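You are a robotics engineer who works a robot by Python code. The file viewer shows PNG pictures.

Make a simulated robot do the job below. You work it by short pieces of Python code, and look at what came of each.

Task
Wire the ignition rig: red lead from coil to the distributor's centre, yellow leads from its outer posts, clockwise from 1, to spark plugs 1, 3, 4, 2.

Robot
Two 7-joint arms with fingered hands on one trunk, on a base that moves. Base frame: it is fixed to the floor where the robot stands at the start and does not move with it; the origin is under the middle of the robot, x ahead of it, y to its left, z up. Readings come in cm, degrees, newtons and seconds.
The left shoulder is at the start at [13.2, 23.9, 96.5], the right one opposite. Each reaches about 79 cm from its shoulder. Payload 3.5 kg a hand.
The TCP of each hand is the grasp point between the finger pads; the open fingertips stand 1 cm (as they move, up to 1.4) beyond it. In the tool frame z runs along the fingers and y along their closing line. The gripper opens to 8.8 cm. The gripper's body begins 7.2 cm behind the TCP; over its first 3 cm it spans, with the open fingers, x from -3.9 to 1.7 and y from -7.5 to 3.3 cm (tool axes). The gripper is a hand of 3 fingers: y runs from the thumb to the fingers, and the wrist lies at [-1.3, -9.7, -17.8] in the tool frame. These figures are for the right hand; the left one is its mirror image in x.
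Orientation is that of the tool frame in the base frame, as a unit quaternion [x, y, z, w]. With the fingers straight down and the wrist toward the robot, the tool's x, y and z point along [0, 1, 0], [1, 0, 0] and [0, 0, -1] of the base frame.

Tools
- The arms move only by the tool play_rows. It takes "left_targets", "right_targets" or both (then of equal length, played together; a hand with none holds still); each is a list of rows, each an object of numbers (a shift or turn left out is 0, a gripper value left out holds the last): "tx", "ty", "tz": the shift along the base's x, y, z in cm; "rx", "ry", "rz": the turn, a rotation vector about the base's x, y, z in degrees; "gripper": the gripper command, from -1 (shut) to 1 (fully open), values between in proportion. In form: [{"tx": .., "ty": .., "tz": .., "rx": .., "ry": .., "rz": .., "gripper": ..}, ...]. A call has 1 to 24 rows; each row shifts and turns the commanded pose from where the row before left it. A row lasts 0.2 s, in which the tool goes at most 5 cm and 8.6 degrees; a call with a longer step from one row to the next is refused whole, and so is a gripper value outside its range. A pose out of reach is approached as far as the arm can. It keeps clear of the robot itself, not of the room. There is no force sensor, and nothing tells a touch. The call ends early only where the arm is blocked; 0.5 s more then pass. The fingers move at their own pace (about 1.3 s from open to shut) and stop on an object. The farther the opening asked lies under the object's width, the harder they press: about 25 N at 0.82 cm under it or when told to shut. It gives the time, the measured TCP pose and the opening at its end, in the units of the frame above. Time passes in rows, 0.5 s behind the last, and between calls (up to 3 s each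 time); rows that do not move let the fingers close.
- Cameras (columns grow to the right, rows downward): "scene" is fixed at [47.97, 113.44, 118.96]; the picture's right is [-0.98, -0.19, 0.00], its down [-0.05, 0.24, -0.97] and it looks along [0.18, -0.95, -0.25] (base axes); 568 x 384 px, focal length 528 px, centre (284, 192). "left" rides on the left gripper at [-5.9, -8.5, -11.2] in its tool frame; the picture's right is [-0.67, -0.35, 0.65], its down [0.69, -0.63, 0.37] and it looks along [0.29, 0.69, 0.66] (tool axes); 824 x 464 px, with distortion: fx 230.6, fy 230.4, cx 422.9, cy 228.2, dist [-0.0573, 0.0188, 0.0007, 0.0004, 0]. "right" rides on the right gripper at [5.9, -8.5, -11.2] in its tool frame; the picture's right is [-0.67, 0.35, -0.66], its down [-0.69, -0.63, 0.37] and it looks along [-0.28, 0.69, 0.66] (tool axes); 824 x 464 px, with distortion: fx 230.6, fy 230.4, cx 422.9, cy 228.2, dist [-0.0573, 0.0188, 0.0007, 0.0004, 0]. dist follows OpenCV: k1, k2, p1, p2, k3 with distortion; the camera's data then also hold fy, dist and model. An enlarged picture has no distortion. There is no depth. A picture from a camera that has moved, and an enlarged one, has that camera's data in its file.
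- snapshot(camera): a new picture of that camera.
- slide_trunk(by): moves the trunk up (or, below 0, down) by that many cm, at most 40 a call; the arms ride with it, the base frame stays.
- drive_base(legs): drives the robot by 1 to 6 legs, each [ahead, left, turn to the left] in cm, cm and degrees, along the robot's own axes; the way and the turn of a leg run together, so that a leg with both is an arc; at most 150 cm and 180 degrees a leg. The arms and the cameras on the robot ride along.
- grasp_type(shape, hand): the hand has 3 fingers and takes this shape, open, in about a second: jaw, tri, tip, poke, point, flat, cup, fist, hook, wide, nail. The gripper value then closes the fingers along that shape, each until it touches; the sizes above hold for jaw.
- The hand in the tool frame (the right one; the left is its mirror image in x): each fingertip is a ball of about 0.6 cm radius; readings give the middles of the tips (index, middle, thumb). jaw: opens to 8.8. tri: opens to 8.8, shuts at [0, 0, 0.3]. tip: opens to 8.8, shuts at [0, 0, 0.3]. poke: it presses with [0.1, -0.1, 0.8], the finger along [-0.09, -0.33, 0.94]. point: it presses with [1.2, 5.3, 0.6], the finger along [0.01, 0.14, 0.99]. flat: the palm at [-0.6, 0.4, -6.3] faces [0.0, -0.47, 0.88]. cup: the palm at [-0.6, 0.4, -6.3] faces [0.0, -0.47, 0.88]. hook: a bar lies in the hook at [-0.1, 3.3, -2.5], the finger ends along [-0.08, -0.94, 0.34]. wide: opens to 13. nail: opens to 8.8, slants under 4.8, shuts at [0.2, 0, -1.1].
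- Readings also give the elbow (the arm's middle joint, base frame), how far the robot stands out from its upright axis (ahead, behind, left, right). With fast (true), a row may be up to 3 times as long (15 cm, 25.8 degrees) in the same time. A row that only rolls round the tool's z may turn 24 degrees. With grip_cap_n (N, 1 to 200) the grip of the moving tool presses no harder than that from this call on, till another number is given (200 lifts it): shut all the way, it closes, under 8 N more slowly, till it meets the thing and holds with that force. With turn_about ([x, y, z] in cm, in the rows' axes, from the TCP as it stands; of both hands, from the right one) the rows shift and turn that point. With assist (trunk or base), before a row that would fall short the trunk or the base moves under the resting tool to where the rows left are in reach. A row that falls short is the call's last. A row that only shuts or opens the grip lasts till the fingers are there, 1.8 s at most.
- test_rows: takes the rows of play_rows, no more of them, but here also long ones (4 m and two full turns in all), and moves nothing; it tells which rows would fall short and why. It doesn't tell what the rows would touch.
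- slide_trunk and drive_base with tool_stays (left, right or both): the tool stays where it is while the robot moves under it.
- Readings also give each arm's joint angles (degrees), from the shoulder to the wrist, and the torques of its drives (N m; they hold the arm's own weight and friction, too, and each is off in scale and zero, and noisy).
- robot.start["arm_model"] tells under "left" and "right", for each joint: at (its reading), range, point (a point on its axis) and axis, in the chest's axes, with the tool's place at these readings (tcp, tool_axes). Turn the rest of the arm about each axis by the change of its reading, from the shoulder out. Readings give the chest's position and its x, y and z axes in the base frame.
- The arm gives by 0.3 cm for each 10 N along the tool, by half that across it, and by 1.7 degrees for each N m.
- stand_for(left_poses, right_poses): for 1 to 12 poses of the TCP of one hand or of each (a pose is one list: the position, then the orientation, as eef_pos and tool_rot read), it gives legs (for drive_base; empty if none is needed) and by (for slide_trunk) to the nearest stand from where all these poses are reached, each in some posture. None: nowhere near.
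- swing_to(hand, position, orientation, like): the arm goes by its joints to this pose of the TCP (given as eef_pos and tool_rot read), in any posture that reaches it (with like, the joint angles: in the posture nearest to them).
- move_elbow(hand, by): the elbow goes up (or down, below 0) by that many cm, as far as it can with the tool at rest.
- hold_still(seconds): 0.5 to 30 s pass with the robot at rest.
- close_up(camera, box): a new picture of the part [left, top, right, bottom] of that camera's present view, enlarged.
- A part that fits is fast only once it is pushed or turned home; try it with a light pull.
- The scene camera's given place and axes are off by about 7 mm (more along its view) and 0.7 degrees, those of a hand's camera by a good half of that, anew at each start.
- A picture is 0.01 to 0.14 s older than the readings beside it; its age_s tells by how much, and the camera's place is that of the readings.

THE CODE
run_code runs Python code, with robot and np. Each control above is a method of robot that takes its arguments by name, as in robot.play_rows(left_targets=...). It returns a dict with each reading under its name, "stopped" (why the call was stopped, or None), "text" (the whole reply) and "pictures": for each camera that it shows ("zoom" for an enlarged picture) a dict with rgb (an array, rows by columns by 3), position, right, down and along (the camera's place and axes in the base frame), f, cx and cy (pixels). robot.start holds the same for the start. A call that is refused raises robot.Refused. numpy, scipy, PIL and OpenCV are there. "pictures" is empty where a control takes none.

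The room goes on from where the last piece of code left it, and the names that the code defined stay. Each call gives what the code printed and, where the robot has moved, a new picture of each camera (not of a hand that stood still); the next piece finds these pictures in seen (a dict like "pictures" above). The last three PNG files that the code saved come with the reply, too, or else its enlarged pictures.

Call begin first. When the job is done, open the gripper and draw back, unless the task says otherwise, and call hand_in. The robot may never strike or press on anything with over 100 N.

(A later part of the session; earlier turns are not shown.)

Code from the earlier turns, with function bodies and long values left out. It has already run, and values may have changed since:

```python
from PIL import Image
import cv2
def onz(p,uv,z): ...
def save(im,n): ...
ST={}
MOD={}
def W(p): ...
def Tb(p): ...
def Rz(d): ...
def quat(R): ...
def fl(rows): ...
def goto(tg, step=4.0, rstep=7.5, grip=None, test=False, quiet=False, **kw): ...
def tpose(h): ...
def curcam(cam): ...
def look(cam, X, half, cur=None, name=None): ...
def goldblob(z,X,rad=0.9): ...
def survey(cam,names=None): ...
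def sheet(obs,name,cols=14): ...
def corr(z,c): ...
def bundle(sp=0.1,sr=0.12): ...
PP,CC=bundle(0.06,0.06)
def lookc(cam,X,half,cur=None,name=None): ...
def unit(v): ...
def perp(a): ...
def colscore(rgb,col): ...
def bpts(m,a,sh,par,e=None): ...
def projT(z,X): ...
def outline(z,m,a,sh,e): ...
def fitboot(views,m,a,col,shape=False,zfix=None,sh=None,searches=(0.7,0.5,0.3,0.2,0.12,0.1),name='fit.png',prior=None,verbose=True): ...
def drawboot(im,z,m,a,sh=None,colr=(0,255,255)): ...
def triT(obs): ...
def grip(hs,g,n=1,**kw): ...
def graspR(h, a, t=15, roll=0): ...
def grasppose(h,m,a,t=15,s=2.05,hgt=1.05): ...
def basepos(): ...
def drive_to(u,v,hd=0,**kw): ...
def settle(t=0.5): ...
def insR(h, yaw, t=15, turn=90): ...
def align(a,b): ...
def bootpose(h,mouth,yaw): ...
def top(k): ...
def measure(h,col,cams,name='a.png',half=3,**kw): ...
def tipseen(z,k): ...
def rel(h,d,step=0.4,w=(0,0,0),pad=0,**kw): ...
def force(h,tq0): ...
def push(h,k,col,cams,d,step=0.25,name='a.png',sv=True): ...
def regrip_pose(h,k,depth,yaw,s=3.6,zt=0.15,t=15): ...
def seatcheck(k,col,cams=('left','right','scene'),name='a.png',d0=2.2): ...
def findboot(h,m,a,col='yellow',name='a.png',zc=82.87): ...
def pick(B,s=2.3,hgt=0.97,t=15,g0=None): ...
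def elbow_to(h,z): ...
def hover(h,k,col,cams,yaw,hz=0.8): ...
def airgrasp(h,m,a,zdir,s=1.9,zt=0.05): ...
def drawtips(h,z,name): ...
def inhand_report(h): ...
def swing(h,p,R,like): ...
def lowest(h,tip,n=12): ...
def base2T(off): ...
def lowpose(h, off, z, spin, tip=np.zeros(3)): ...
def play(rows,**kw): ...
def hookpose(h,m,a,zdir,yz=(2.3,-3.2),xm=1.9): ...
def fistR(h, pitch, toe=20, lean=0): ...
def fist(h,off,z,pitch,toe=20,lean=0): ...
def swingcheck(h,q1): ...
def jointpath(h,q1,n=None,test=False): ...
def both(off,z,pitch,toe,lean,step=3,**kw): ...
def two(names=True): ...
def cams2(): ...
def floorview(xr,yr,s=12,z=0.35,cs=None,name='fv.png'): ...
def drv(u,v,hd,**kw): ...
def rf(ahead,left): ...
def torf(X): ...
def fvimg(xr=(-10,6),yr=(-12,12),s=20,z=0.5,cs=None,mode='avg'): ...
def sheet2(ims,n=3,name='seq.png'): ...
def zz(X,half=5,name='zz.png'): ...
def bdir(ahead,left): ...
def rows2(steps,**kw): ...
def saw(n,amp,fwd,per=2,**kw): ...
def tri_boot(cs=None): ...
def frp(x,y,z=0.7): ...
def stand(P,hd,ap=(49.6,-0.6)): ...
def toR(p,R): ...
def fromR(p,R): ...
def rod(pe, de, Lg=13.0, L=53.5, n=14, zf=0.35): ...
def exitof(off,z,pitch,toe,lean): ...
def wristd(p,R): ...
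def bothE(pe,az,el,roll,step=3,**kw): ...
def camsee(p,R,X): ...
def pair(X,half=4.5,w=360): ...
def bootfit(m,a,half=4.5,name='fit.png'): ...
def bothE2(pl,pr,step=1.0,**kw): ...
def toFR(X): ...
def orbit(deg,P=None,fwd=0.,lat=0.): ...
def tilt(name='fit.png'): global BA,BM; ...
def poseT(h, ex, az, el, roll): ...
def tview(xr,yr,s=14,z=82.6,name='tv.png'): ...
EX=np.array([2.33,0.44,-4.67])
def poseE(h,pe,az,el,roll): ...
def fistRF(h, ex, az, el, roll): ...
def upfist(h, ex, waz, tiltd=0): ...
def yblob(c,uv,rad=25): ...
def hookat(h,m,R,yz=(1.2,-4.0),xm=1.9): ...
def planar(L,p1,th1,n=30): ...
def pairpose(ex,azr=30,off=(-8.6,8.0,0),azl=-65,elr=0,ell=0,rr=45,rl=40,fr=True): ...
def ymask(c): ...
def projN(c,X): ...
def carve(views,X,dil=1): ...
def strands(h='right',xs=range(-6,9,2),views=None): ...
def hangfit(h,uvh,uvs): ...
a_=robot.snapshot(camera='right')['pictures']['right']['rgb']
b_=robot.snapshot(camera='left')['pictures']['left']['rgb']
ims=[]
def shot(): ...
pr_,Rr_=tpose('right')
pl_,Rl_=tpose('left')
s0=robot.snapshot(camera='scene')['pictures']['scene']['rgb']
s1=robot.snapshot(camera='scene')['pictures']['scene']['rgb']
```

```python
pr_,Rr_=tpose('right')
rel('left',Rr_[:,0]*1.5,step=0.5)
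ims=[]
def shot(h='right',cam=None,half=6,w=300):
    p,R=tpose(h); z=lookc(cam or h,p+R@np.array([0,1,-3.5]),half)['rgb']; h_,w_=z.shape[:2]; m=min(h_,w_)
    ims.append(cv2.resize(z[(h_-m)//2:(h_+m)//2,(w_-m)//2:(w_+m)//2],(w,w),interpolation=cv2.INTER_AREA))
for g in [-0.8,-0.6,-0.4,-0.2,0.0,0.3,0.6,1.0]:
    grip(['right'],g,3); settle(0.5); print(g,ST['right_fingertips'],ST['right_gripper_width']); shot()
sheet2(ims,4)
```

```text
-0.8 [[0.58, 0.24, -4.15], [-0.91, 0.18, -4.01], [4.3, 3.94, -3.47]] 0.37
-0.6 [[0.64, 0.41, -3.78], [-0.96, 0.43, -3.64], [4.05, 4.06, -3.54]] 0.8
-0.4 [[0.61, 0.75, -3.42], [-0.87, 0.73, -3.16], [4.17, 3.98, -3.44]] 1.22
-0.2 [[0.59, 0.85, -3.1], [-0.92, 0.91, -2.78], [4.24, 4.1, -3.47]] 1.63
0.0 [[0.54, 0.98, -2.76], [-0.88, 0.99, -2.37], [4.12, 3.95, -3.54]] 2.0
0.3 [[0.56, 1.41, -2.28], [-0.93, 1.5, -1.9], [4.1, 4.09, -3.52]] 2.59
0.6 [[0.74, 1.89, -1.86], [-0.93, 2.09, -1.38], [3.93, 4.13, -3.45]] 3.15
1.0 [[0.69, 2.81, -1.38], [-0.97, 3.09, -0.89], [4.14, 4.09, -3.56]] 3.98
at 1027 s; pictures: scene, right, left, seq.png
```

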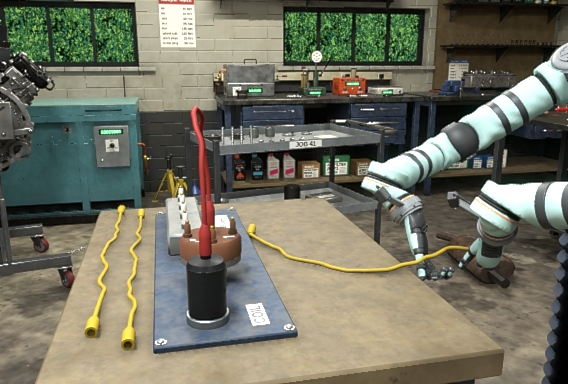

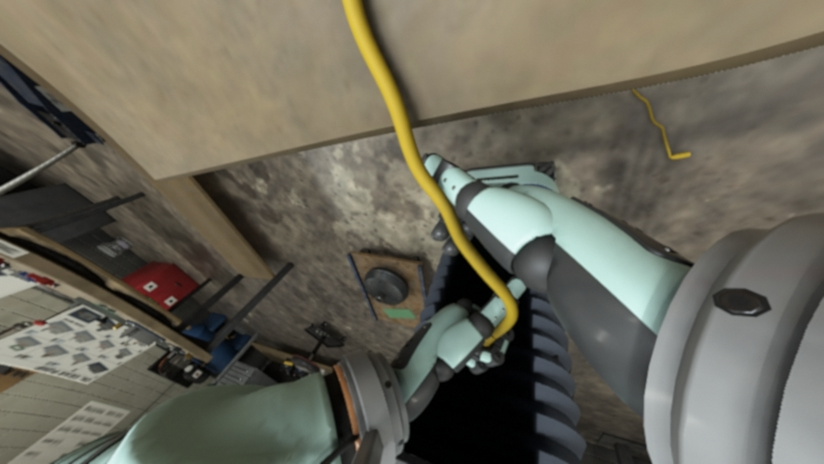

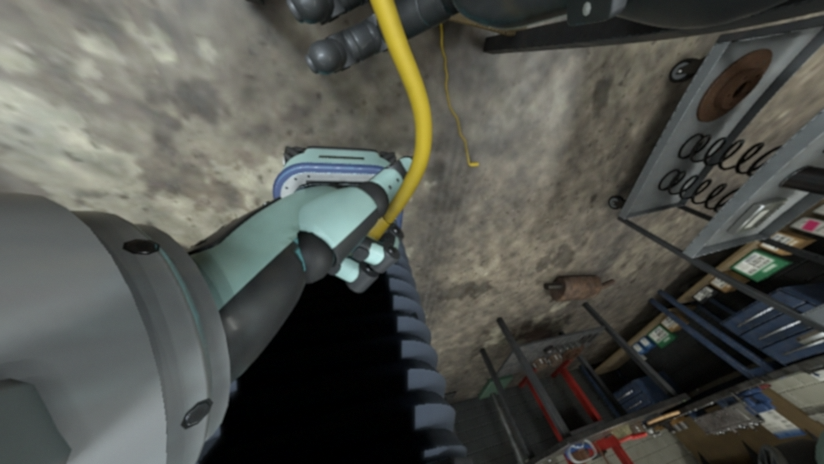

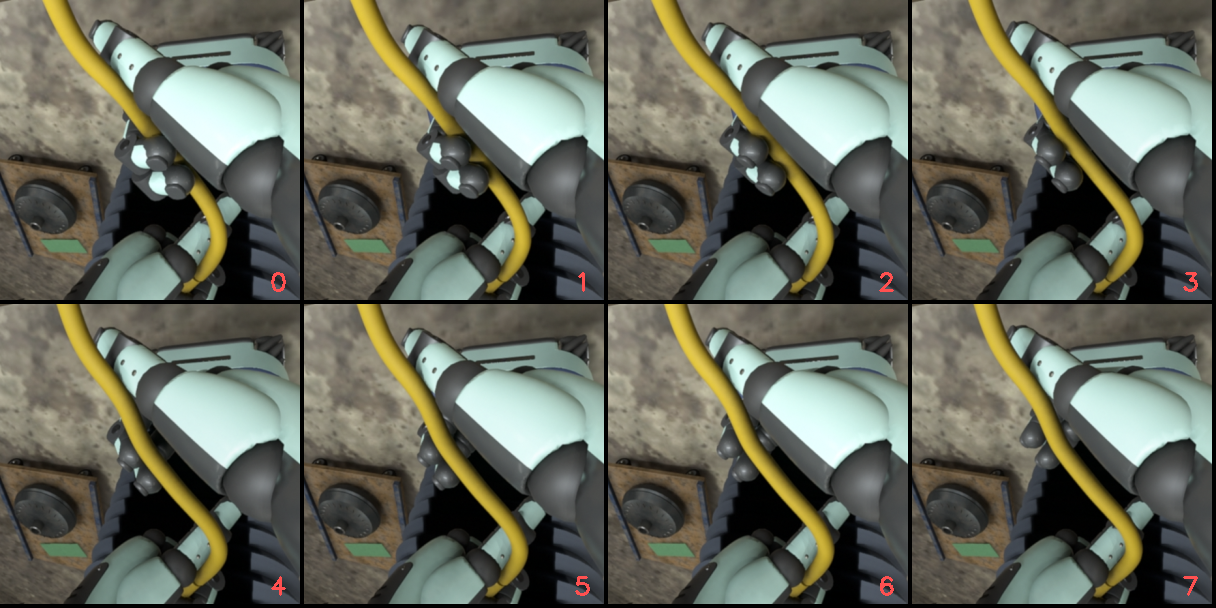

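```python
rel('right',[0,-5,-1.5],step=1.5); rel('right',[-6,-14,6],step=3)
p,R=tpose('left'); ex=p+R@(EX*[-1,1,1]); print(np.round(ex,1),np.round(torf(ex),1))
tg=fistRF('left',[56,-6,144],-80,0,-85)
goto({'left':tg},test=True)
goto({'left':fistRF('left',[46,0,100],-50,-10,10)},step=2.0,rstep=4)
```

```text
[32.7  0.8 83.4] [41.3 -5.2]
every row is in reach
left fingertips at the last pose, as now bent (base frame): [[41.5, 19.6, 143.7], [40.6, 20.7, 144.0], [47.4, 19.2, 145.6]]
left at [32.61  5.5  97.89] err [ 0.04 -0.1   0.03] rot err 0.45 q [ 100.   37.  -86.   88.  146. -100.  140.] elb [ 28.  35. 121.] w 0.03
at 1032 s; pictures: scene, right, left
```

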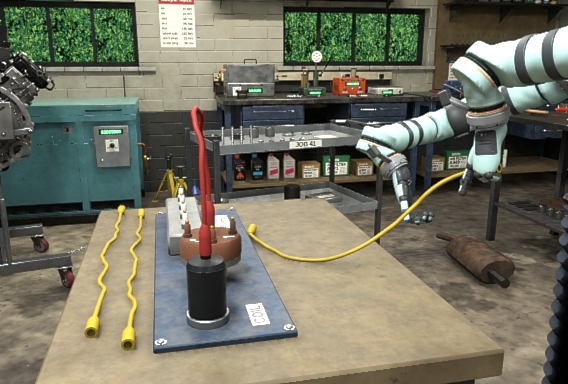

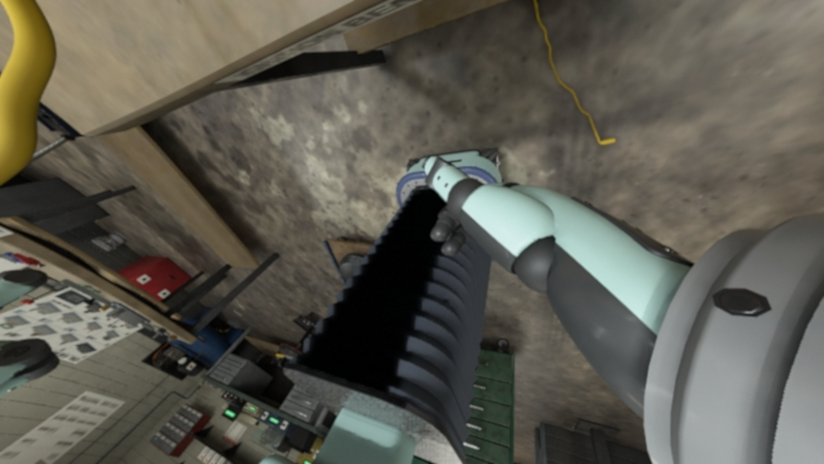

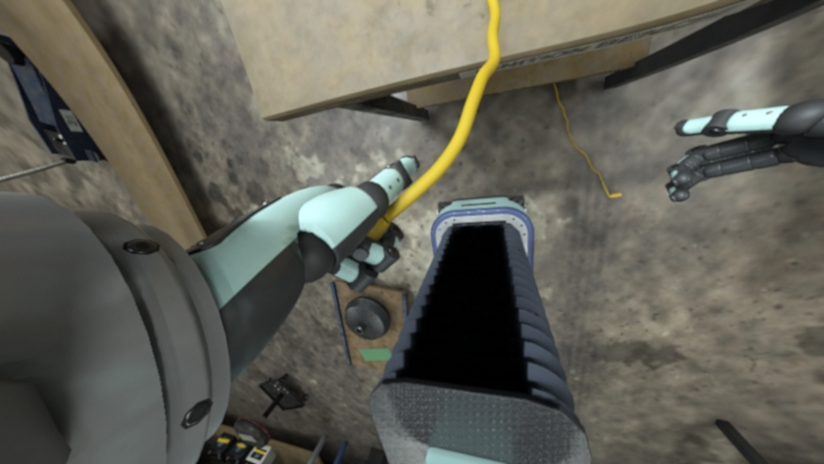

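```python
goto({'left':fistRF('left',[54,-4,120],-65,0,-35)},step=2.0,rstep=4)
ims=[]; ims.append(robot.snapshot(camera='scene')['pictures']['scene']['rgb'])
goto({'left':fistRF('left',[56,-6,144],-80,0,-85)},step=1.5,rstep=3.5)
settle(3)
save(ims[0],'mid.png')
```

```text
left at [ 43.56   3.9  115.44] err [0.06 0.14 0.04] rot err 0.36 q [ 125.   31.  -86.   78.  127. -114.  134.] elb [ 25.  28. 133.] w 0.03
left at [ 49.67   2.79 140.21] err [-0.14 -0.07 -0.12] rot err 0.28 q [ 137.   31.  -80.   71.   83. -104.  110.] elb [ 20.  27. 138.] w 0.03
at 1047 s; pictures: scene, left, mid.png
```

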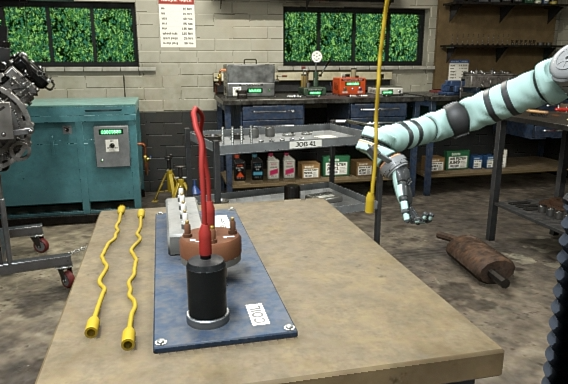

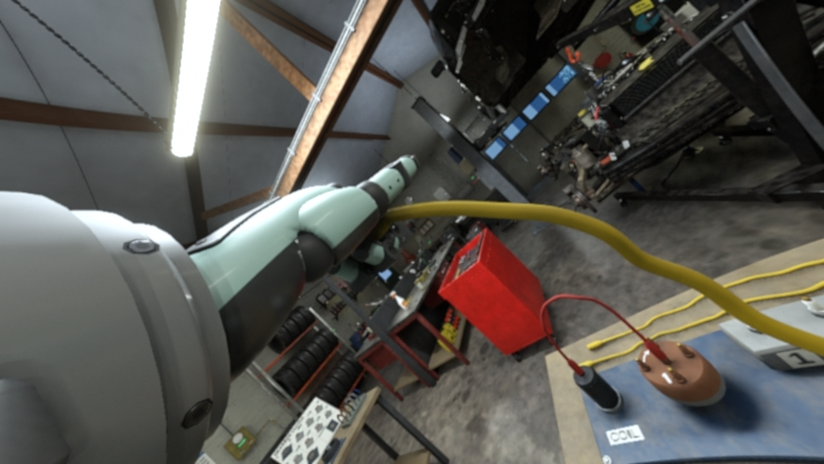

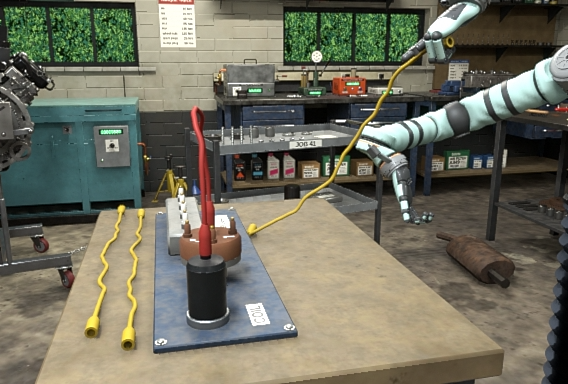

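```python
rel('left',[0,0,3],step=0.5)
drv(-30,6,0)
_,Rh=upfist('right',[0,0,0],-140)
p,R=tpose('left'); ex=p+R@(EX*[-1,1,1]); print(np.round(ex,1))
guess=np.array([ex[0]+2.5,ex[1]-17,ex[2]-56])
tg=hookat('right',guess,Rh,(-6,2))
print(tpose('right')[0],tg[0])
goto({'right':tg},test=True)
```

```text
base [-29.9   6.2   0. ] None
[ 26.    0.1 146.8]
[ 11.76 -14.33  88.52] [ 34.14 -19.8   92.72]
every row is in reach
right fingertips at the last pose, as now bent (base frame): [[42.2, -5.1, 93.4], [42.4, -4.5, 91.8], [43.9, -6.8, 96.8]]
at 1054 s; pictures: scene, right, left
```

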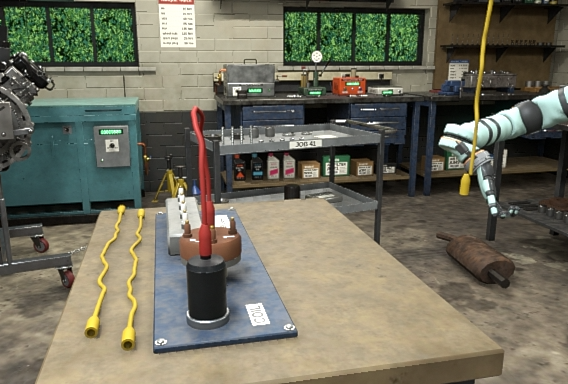

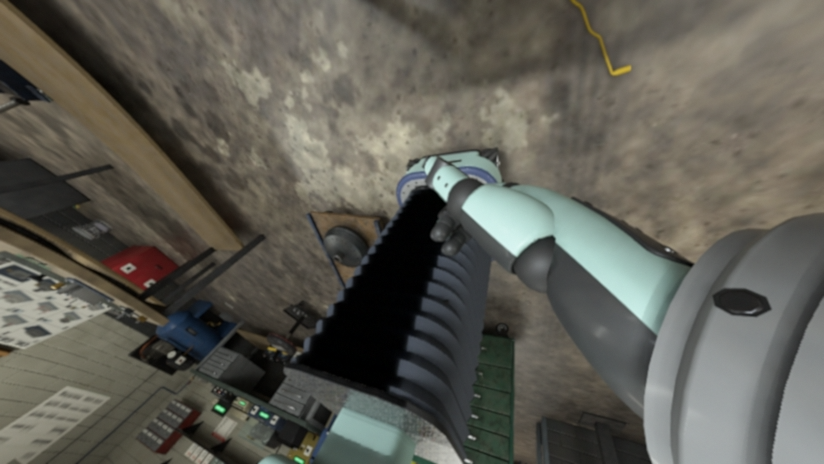

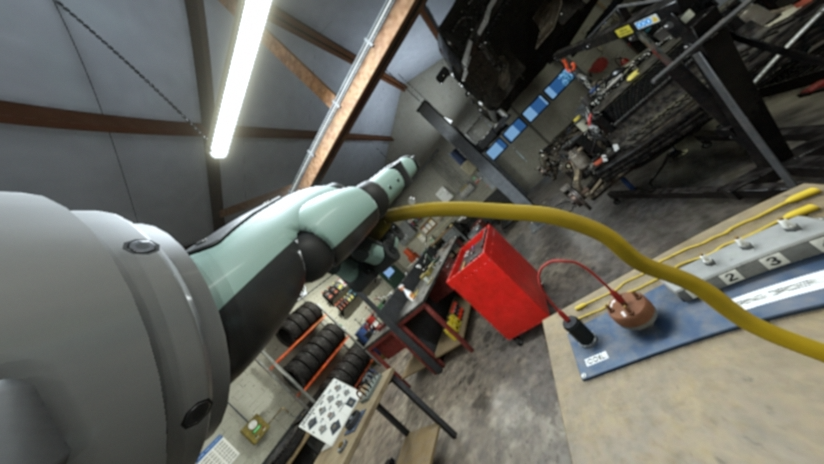

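```python
sc=corr(curcam('scene'),CC['scene'])
print(Tb(onz(sc,yblob(sc,(465,186),18),92)),Tb(onz(sc,yblob(sc,(465,186),18),90)))
tg=hookat('right',guess+[-6,-6,0],Rh,(-6,2))
goto({'right':(np.array([22,-30,92.]),tg[1])},step=3)
settle(6)
```

```text
code156:6: RuntimeWarning: Mean of empty slice.
  d=d*((xx-uv[0])**2+(yy-uv[1])**2<rad**2); w=d>0.75*d.max(); return np.array([xx[w].mean(),yy[w].mean()])
numpy/_core/_methods.py:144: RuntimeWarning: invalid value encountered in scalar divide
  ret = ret.dtype.type(ret / rcount)
[nan nan nan] [nan nan nan]
right at [ 21.93 -29.87  91.93] err [-0.07  0.13 -0.07] rot err 0.09 q [ 17.  32.  20.  73. 136. -77.  26.] elb [-17. -34.  92.] w 3.98
at 1067 s; pictures: scene, right
```

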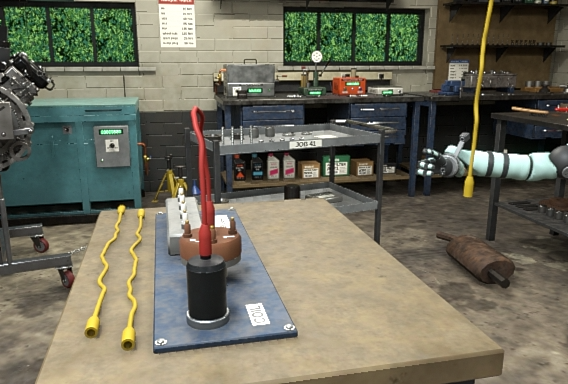

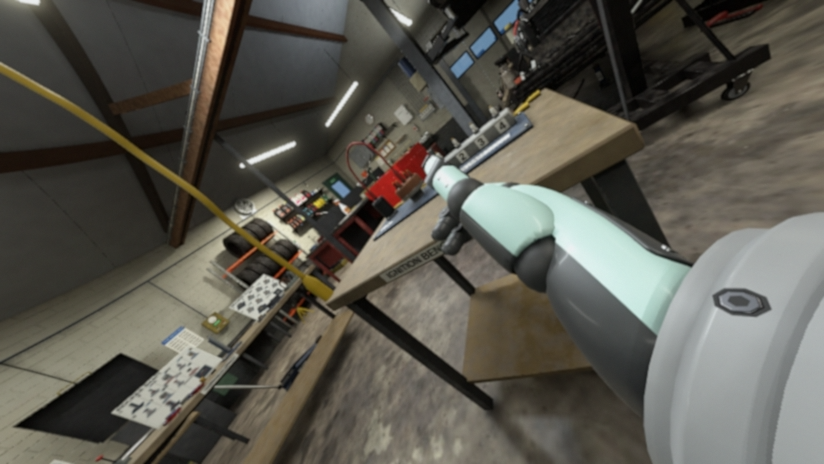

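```python
res=hangfit('right',(318,288),(468,187)); print(res)
```

```text
(array([26.41, -9.34, 93.32]), array([0.17, 0.17]))
mouth [27.18 -9.48 91.23] axis [-0.103, -0.112, -0.988] n [62, 67] med 0.042 sd [0.021, 0.032, 0.009, 0.015, 0.009] 
(array([27.18, -9.48, 91.23]), array([-0.1 , -0.11, -0.99]))
at 1071 s; pictures: fit.png
```

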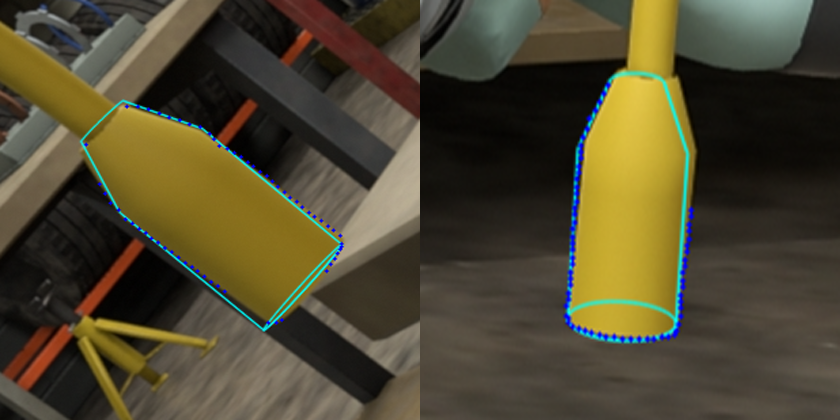

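```python
bm=res[0]
goto({'right':hookat('right',bm,Rh,(-5,0.5),2.6)},step=2.5)
settle(8)
Z=[lookc('right',bm+[0,0,1.7],4),lookc('scene',bm+[0,0,1.7],5)]
c_=corr(curcam('right'),CC['right']); sc=corr(curcam('scene'),CC['scene'])
res=hangfit('right',projT(c_,(bm+[0,0,1.7])[None])[0],projT(sc,(bm+[0,0,1.7])[None])[0]); print(res)
```

```text
right at [ 31.94 -10.73  94.03] err [-0.1   0.01  0.2 ] rot err 0.16 q [ 32.  17.   7.  74. 109. -54.  28.] elb [ -9. -25.  91.] w 3.98
(array([27.09, -8.94, 93.2 ]), array([0.02, 0.02]))
mouth [27.01 -9.   91.36] axis [0.004, 0.019, -1.0] n [78, 79] med 0.045 sd [0.012, 0.021, 0.006, 0.013, 0.007] 
(array([27.01, -9.  , 91.36]), array([ 0.  ,  0.02, -1.  ]))
at 1084 s; pictures: scene, right, fit.png
```

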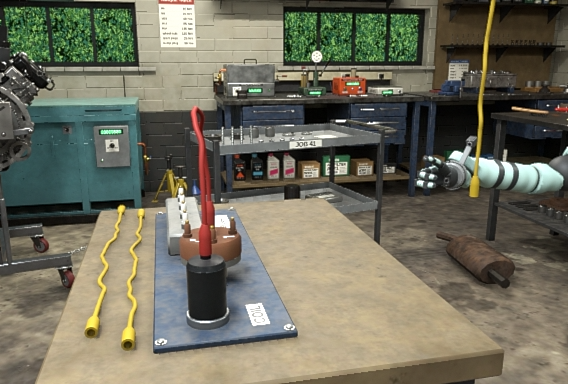

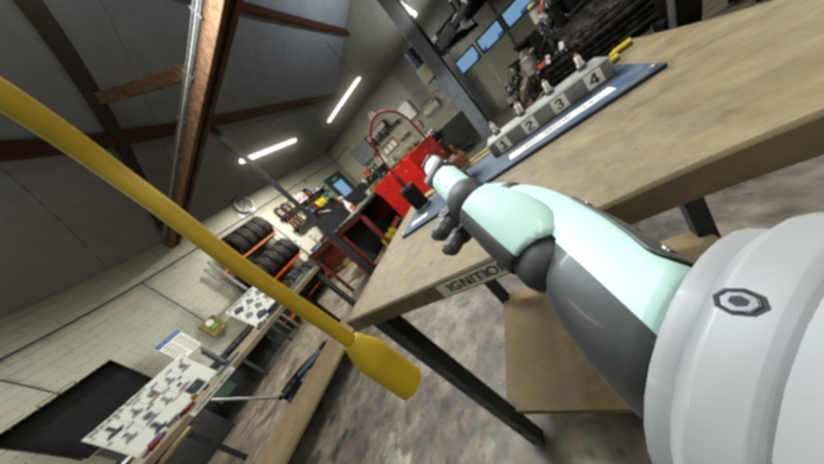

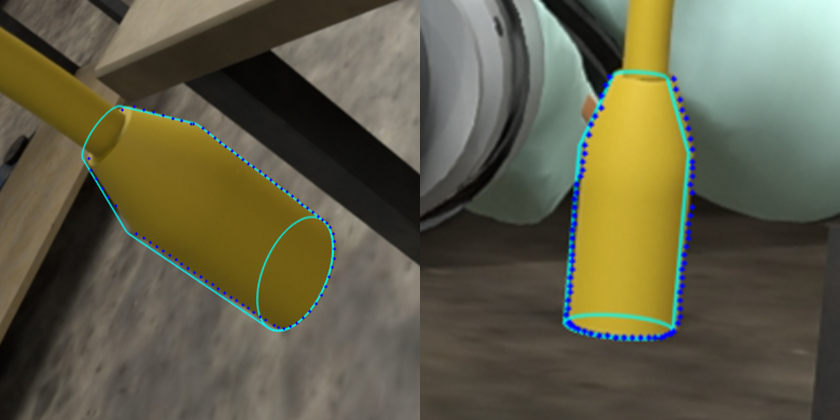

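```python
bm=res[0]
goto({'right':hookat('right',bm,Rh,(-3.5,-1.6),2.5)},step=1.5)
goto({'right':hookat('right',bm,Rh,(1.5,-4.0),2.5)},step=0.8)
ims=[]; shot(w=400); shot(cam='scene',w=400)
grip(['right'],-1,3,grip_cap_n=12); settle(4); shot(w=400); shot(cam='scene',w=400)
sheet2(ims,2); print(ST['right_fingertips'],ST['right_gripper_width'])
```

```text
right at [30.74 -8.05 93.82] err [ 0.02 -0.09 -0.04] rot err 0.36 q [ 29.  14.   4.  79. 105. -51.  29.] elb [-11. -24.  90.] w 3.98
right at [26.19 -4.76 93.82] err [ 0.05  0.06 -0.04] rot err 0.36 q [ 22.  12.  -0.  92.  96. -46.  36.] elb [-14. -24.  88.] w 3.98
[[0.53, 0.17, -4.28], [-0.82, 0.09, -4.27], [3.39, 4.45, -3.59]] 0.23
at 1094 s; pictures: scene, right, seq.png
```

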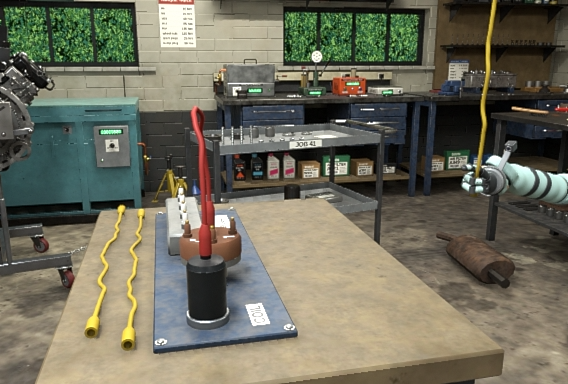

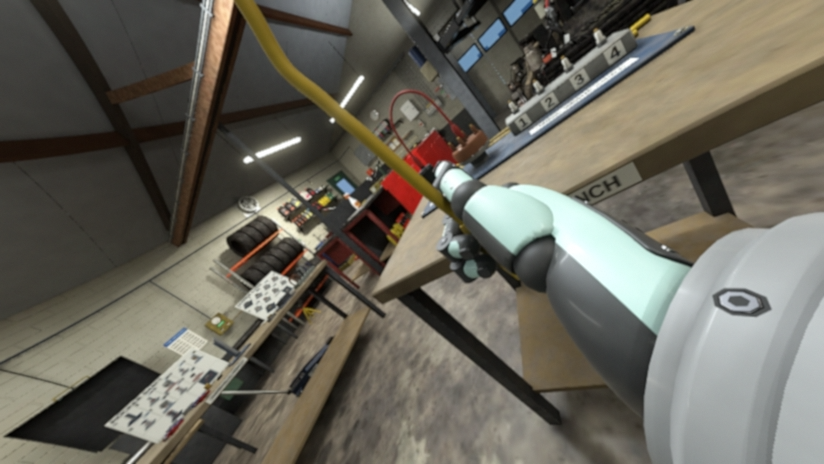

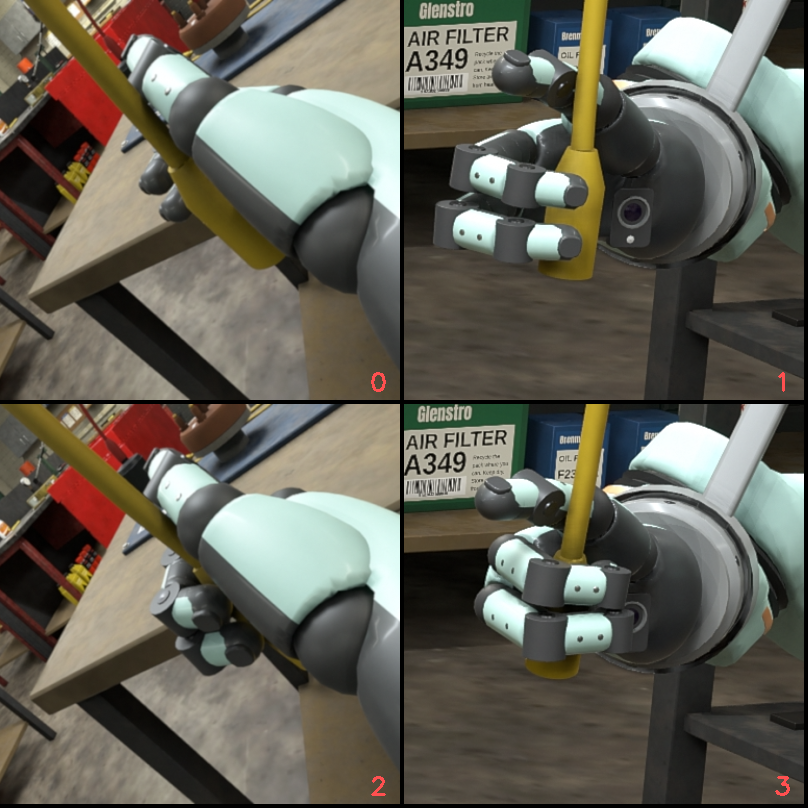

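```python
print(ST['right_fingertips'])
p,R=tpose('right'); exr=p+R@EX; print(exr)
SC=Tb(sc['position']); print(SC)
tgR=poseT('right',[24,-8,96],55,13,10)
tgL=fistRF('left',[50,18,128],-60,0,-45)
goto({'right':tgR,'left':tgL},test=True)
goto({'left':fistRF('left',[54,6,135],-70,0,-65)},step=2.5,rstep=5)
goto({'right':tgR,'left':tgL},step=2.5,rstep=5); settle(1)
p,R=tpose('right'); z=lookc('scene',p+R@np.array([0,1,-4.]),5,name='z.png'); print(ST['right_fingertips'])
```

```text
[[0.53, 0.17, -4.28], [-0.82, 0.09, -4.27], [3.39, 4.45, -3.59]]
[25.78 -9.52 96.07]
[ 89.03  84.78 118.51]
every row is in reach
left fingertips at the last pose, as now bent (base frame): [[6.7, 30.4, 128.6], [5.6, 31.3, 129.0], [12.5, 32.2, 127.1]]
right fingertips at the last pose, as now bent (base frame): [[24.4, 0.8, 95.5], [24.1, -0.5, 95.3], [27.2, 3.9, 92.5]]
left at [ 24.58  14.98 130.53] err [-0.12  0.1  -0.02] rot err 0.23 q [ 132.   50.  -82.   93.  108. -118.  126.] elb [ -1.  37. 138.] w 0.03
right at [20.   -6.95 92.91] err [ 0.17  0.19 -0.05] rot err 0.36 q [  61.   44.  -40.   85.  120. -113.  115.] elb [  1. -33. 106.] w 0.01
left at [ 18.9   26.27 123.48] err [0.07 0.13 0.17] rot err 0.33 q [ 131.   70.  -88.  107.  127. -120.  130.] elb [ -6.  46. 136.] w 0.03
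[[0.57, 0.05, -4.53], [-0.84, 0.01, -4.61], [3.33, 4.43, -3.68]]
at 1102 s; pictures: scene, right, left, z.png
```

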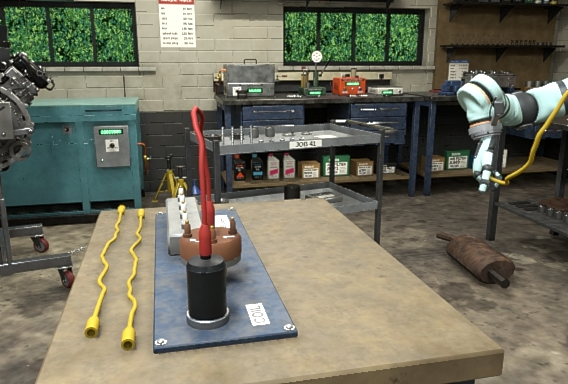

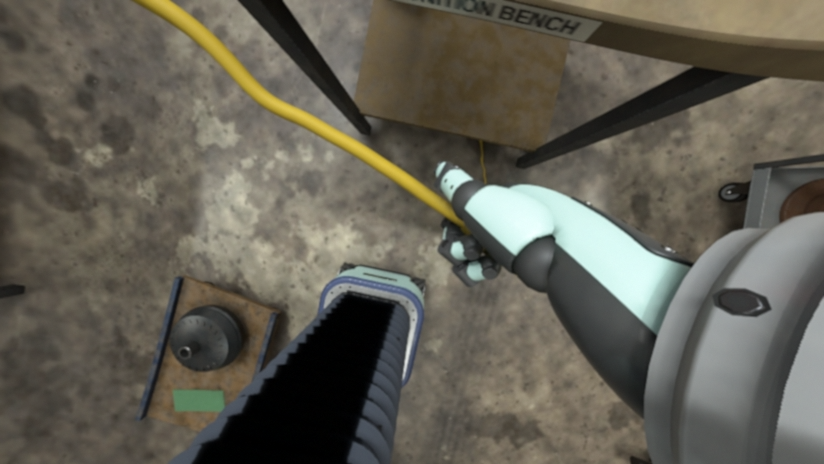

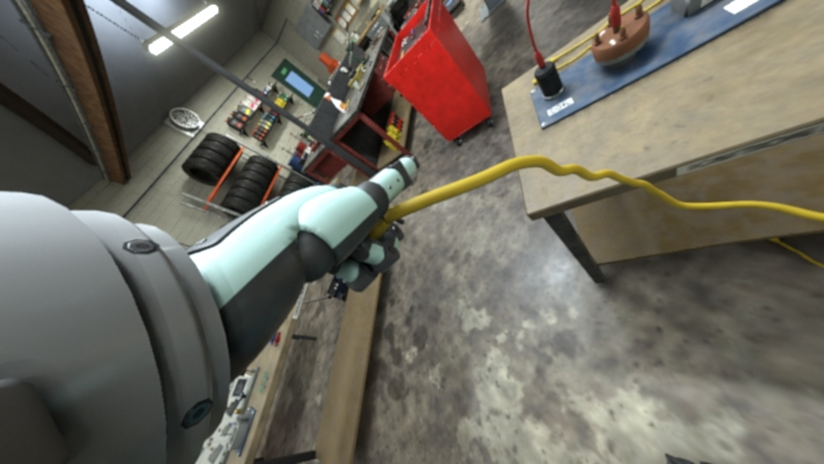

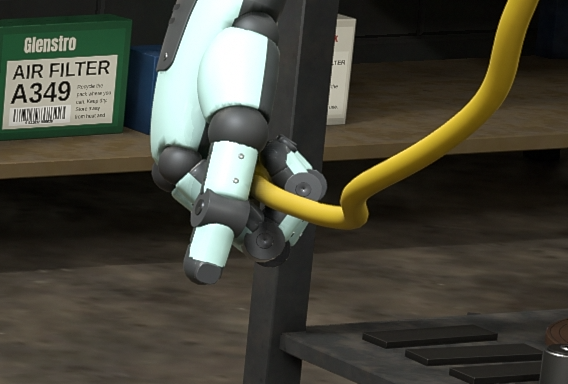

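```python
goto({'right':poseT('right',[24,-8,96],28,13,10),'left':fistRF('left',[50,12,126],-60,0,-45)},step=2.5,rstep=5); settle(1)
ims=[]
def shot2(h='right',cam='scene',half=3.5,w=400,c=(0,1,-4.5)):
    p,R=tpose(h); X=p+R@np.array(c,float); z=lookc(cam,X,half); uv=projT(z,X[None])[0]; im=z['rgb']
    s=z['f']*half/((W(X)-z['position'])@z['along']); M=np.array([[w/(2*s),0,w/2-uv[0]*w/(2*s)],[0,w/(2*s),w/2-uv[1]*w/(2*s)]])
    ims.append(cv2.warpAffine(im,M,(w,w),flags=cv2.INTER_CUBIC))
shot2(); print(ST['right_fingertips'])
grip(['right'],-1,2,grip_cap_n=25); settle(3); shot2(); print(ST['right_fingertips'])
grip(['right'],-0.7,2); settle(1); shot2(); print(ST['right_fingertips'])
grip(['right'],-1,2,grip_cap_n=25); settle(4); shot2(); print(ST['right_fingertips'])
sheet2(ims,2)
```

```text
right at [20.46 -5.38 92.91] err [-0.21 -0.05 -0.05] rot err 0.24 q [  58.   48.  -42.   97.  109. -103.  143.] elb [ -1. -35. 106.] w 0.01
left at [ 18.91  20.02 121.16] err [ 0.08 -0.12 -0.15] rot err 0.40 q [ 132.   60.  -90.  106.  127. -118.  138.] elb [ -3.  42. 137.] w 0.03
[[0.57, 0.05, -4.53], [-0.84, 0.01, -4.61], [3.33, 4.43, -3.68]]
[[0.55, -0.23, -5.46], [-0.78, -0.42, -5.33], [3.33, 4.43, -3.68]]
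[[0.54, 0.26, -4.04], [-0.88, 0.31, -3.87], [4.11, 3.94, -3.49]]
[[0.62, -0.04, -5.52], [-0.77, -0.38, -5.56], [3.38, 4.38, -3.6]]
at 1116 s; pictures: scene, right, left, seq.png
```

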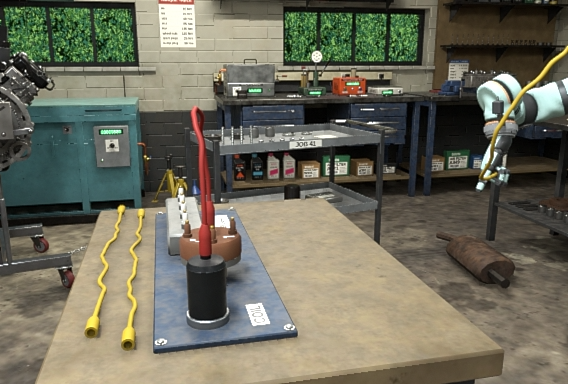

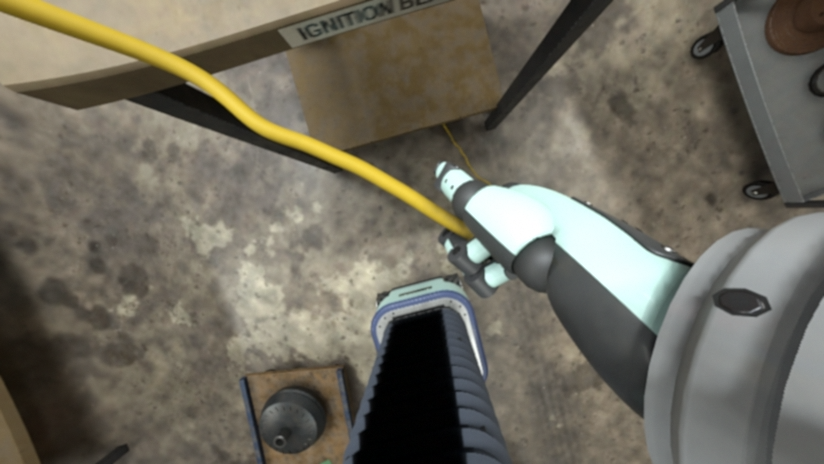

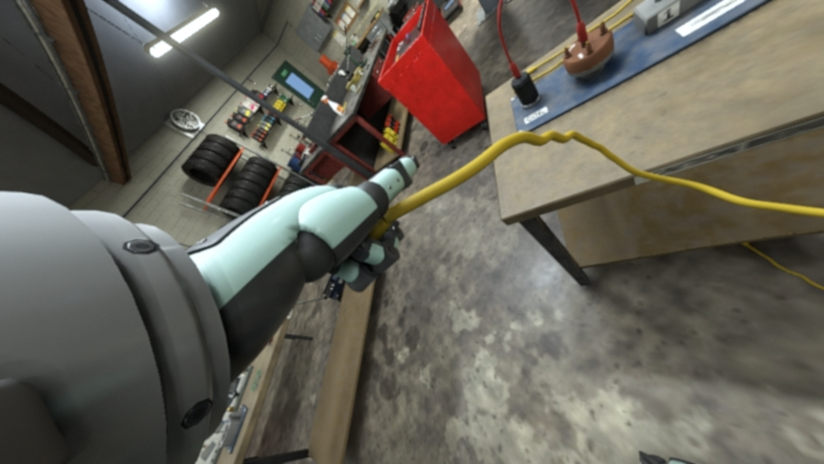

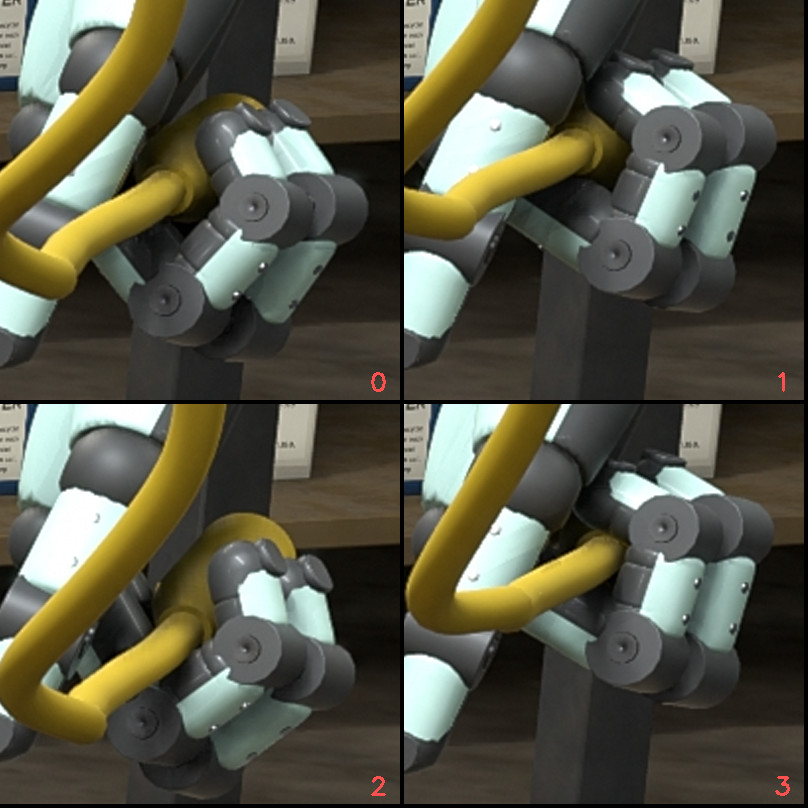

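```python
pp=pairpose([48,-4,106],azr=25,off=(-6,22,2),azl=-35,rr=25,rl=35,fr=True)
goto(pp,test=True)
goto(pp,step=2.5,rstep=5); settle(1)
```

```text
every row is in reach
left fingertips at the last pose, as now bent (base frame): [[-6.5, 19.3, 109.2], [-7.9, 19.4, 109.2], [-2.8, 19.5, 104.2]]
right fingertips at the last pose, as now bent (base frame): [[15.2, 7.5, 106.8], [14.3, 6.5, 107.1], [17.1, 9.6, 101.9]]
right at [ 14.48   5.29 104.62] err [0.37 0.06 0.1 ] rot err 0.41 q [  78.   44.  -50.   97.  138. -105.  165.] elb [  4. -30. 113.] w 0.0
left at [  0.35  15.54 107.33] err [0.08 0.12 0.02] rot err 0.63 q [102.  91. -88. 141. 144. -53. 149.] elb [-11.  55. 127.] w 0.03
at 1121 s; pictures: scene, right, left
```

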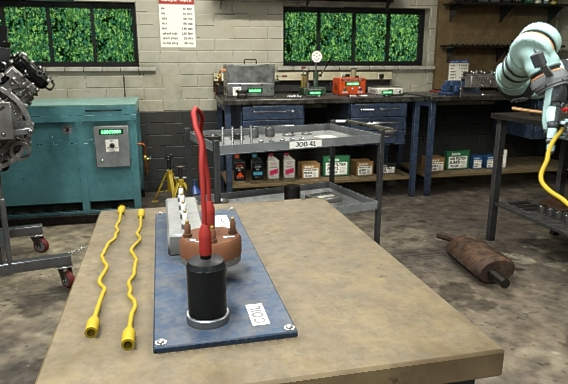

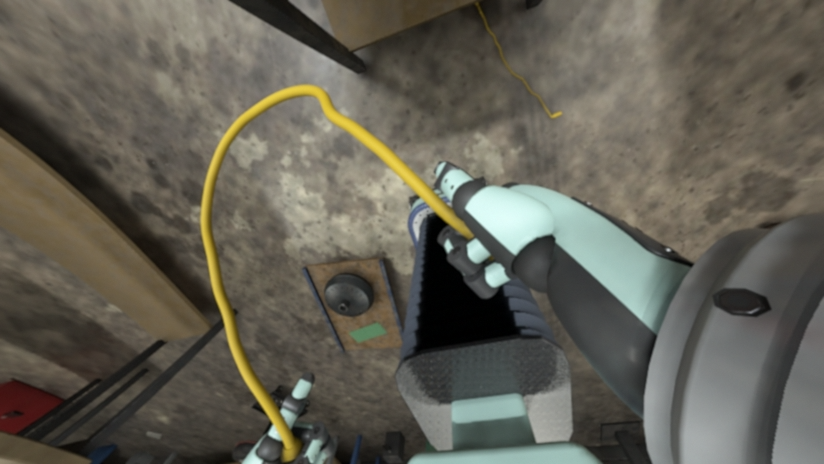

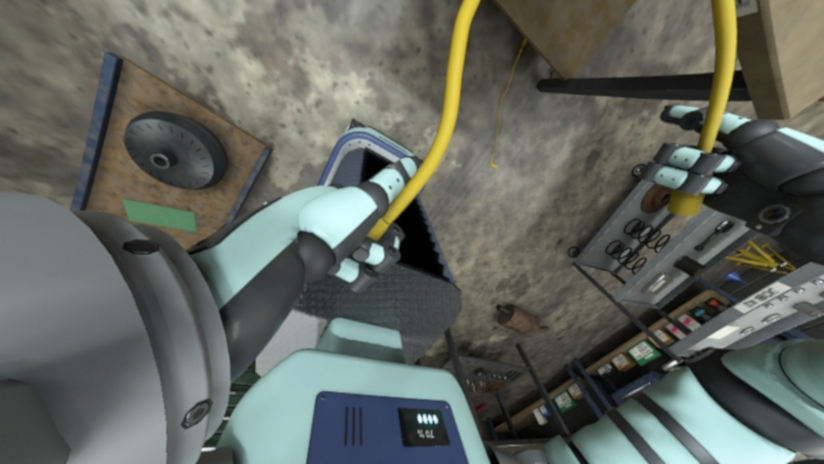

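```python
print(MOD['right']['rng'].T)
pp=pairpose([54,-4,108],azr=25,off=(-6,20,2),azl=-40,rr=25,rl=35,fr=True)
goto(pp,step=2.5,rstep=5)
drv(-9,6,0)
pp=pairpose([45,2,95],azr=28,off=(-7,16,2),azl=-50,rr=25,rl=38,fr=False)
goto(pp,step=2.0,rstep=5); settle(1)
```

```text
[[ -66.  -23. -147.    2. -164. -164. -172.]
 [ 170.  147.  147.  144.  164.  164.  172.]]
right at [ 19.95   5.3  106.46] err [-0.16  0.07 -0.06] rot err 0.22 q [  84.   40.  -52.   80.  142. -110.  159.] elb [  5. -27. 115.] w 0.0
left at [  6.95  13.89 109.31] err [ 0.19 -0.01 -0.  ] rot err 0.38 q [102.  80. -86. 123. 154. -64. 142.] elb [ -6.  53. 127.] w 0.03
base [-8.9  6.1  0.1] None
right at [40.63  4.67 93.54] err [-0.22 -0.17  0.02] rot err 0.24 q [  70.   36.  -52.   79.  128. -103.  145.] elb [ 25. -27. 107.] w 0.0
left at [27.12  9.24 96.81] err [-0.27 -0.14  0.25] rot err 0.32 q [ 87.  65. -90. 119. 137. -50. 131.] elb [ 21.  49. 120.] w 0.03
at 1128 s; pictures: scene, right, left
```

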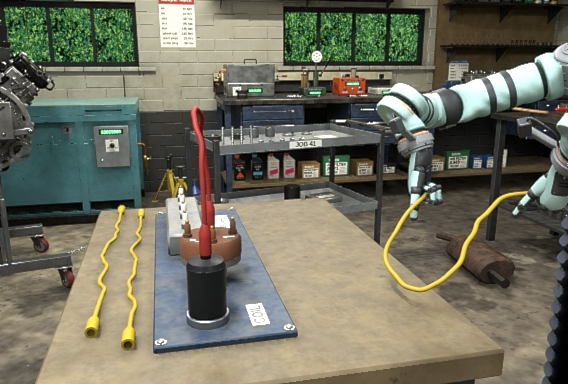

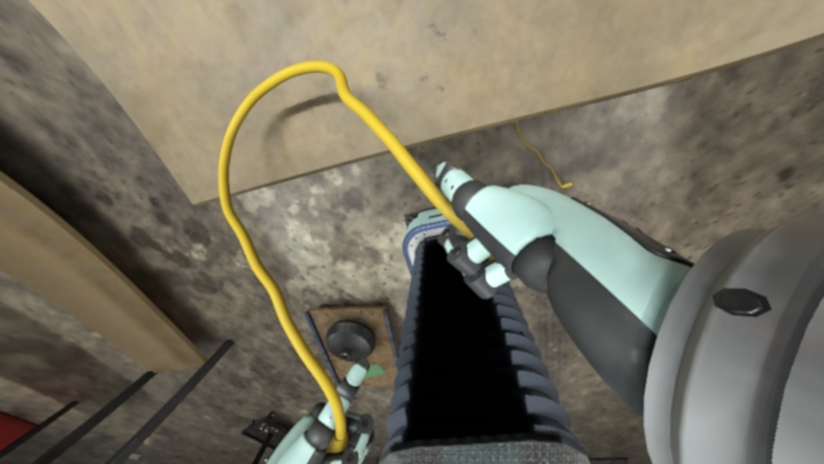

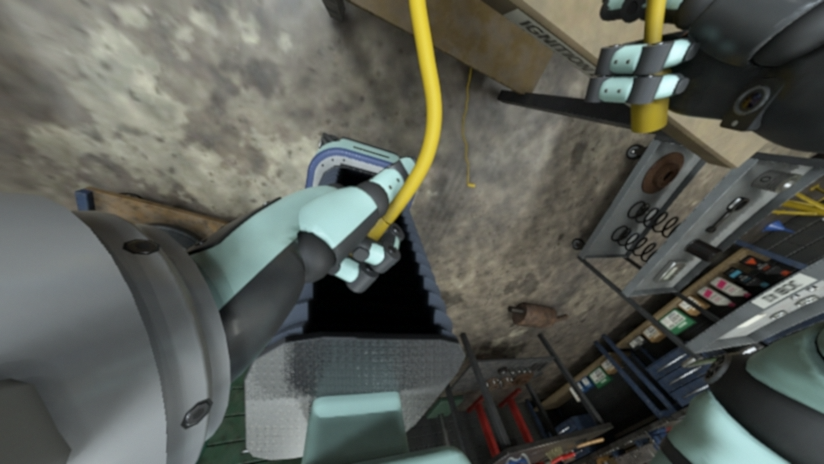

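```python
goto(pairpose([43,2,88],azr=30,off=(-8,13,2.5),azl=-58,rr=25,rl=40,fr=False),step=1.5,rstep=5)
goto(pairpose([42.5,2,84.2],azr=30,off=(-8.6,8.5,2.6),azl=-65,rr=25,rl=40,fr=False),step=1.0,rstep=5); settle(1)
strands('right',range(-6,9,2))
ims=[]; shot2(cam='right',half=6); shot2(cam='scene',half=6); sheet2(ims,2)
```

```text
right at [38.95  4.76 86.48] err [ 0.19  0.07 -0.04] rot err 0.30 q [ 62.  32. -52.  77. 119. -99. 138.] elb [ 24. -27. 103.] w 0.0
left at [25.56  6.21 90.01] err [ 0.24 -0.   -0.21] rot err 0.32 q [ 79.  54. -91. 112. 133. -48. 124.] elb [ 23.  46. 114.] w 0.03
right at [38.13  4.73 82.72] err [-0.13  0.04  0.  ] rot err 0.31 q [ 59.  30. -53.  75. 115. -96. 134.] elb [ 22. -26. 101.] w 0.0
left at [25.98  2.76 86.63] err [-0.22  0.2   0.11] rot err 0.43 q [ 77.  43. -90. 100. 136. -54. 118.] elb [ 25.  41. 111.] w 0.03
-6 [([-5.4, 1.0], 25)]
-4 [([8.2, -8.4], 23), ([-5.0, -0.6], 45)]
-2 [([-4.6, -1.2], 37), ([6.0, -0.7], 39)]
0 [([-4.5, -1.0], 33), ([6.1, -0.6], 53)]
2 [([-4.5, -0.7], 33), ([0.5, -4.5], 22), ([6.2, -0.6], 71)]
4 [([-4.2, -0.2], 55), ([6.2, -0.8], 62), ([0.9, -4.4], 35)]
6 [([-5.6, -2.9], 7), ([-4.7, 0.7], 43), ([5.9, -1.2], 59), ([1.1, -4.5], 38)]
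8 [([-4.6, 1.9], 65), ([1.2, -4.4], 42), ([5.5, -1.6], 57)]
at 1132 s; pictures: scene, right, left, seq.png
```

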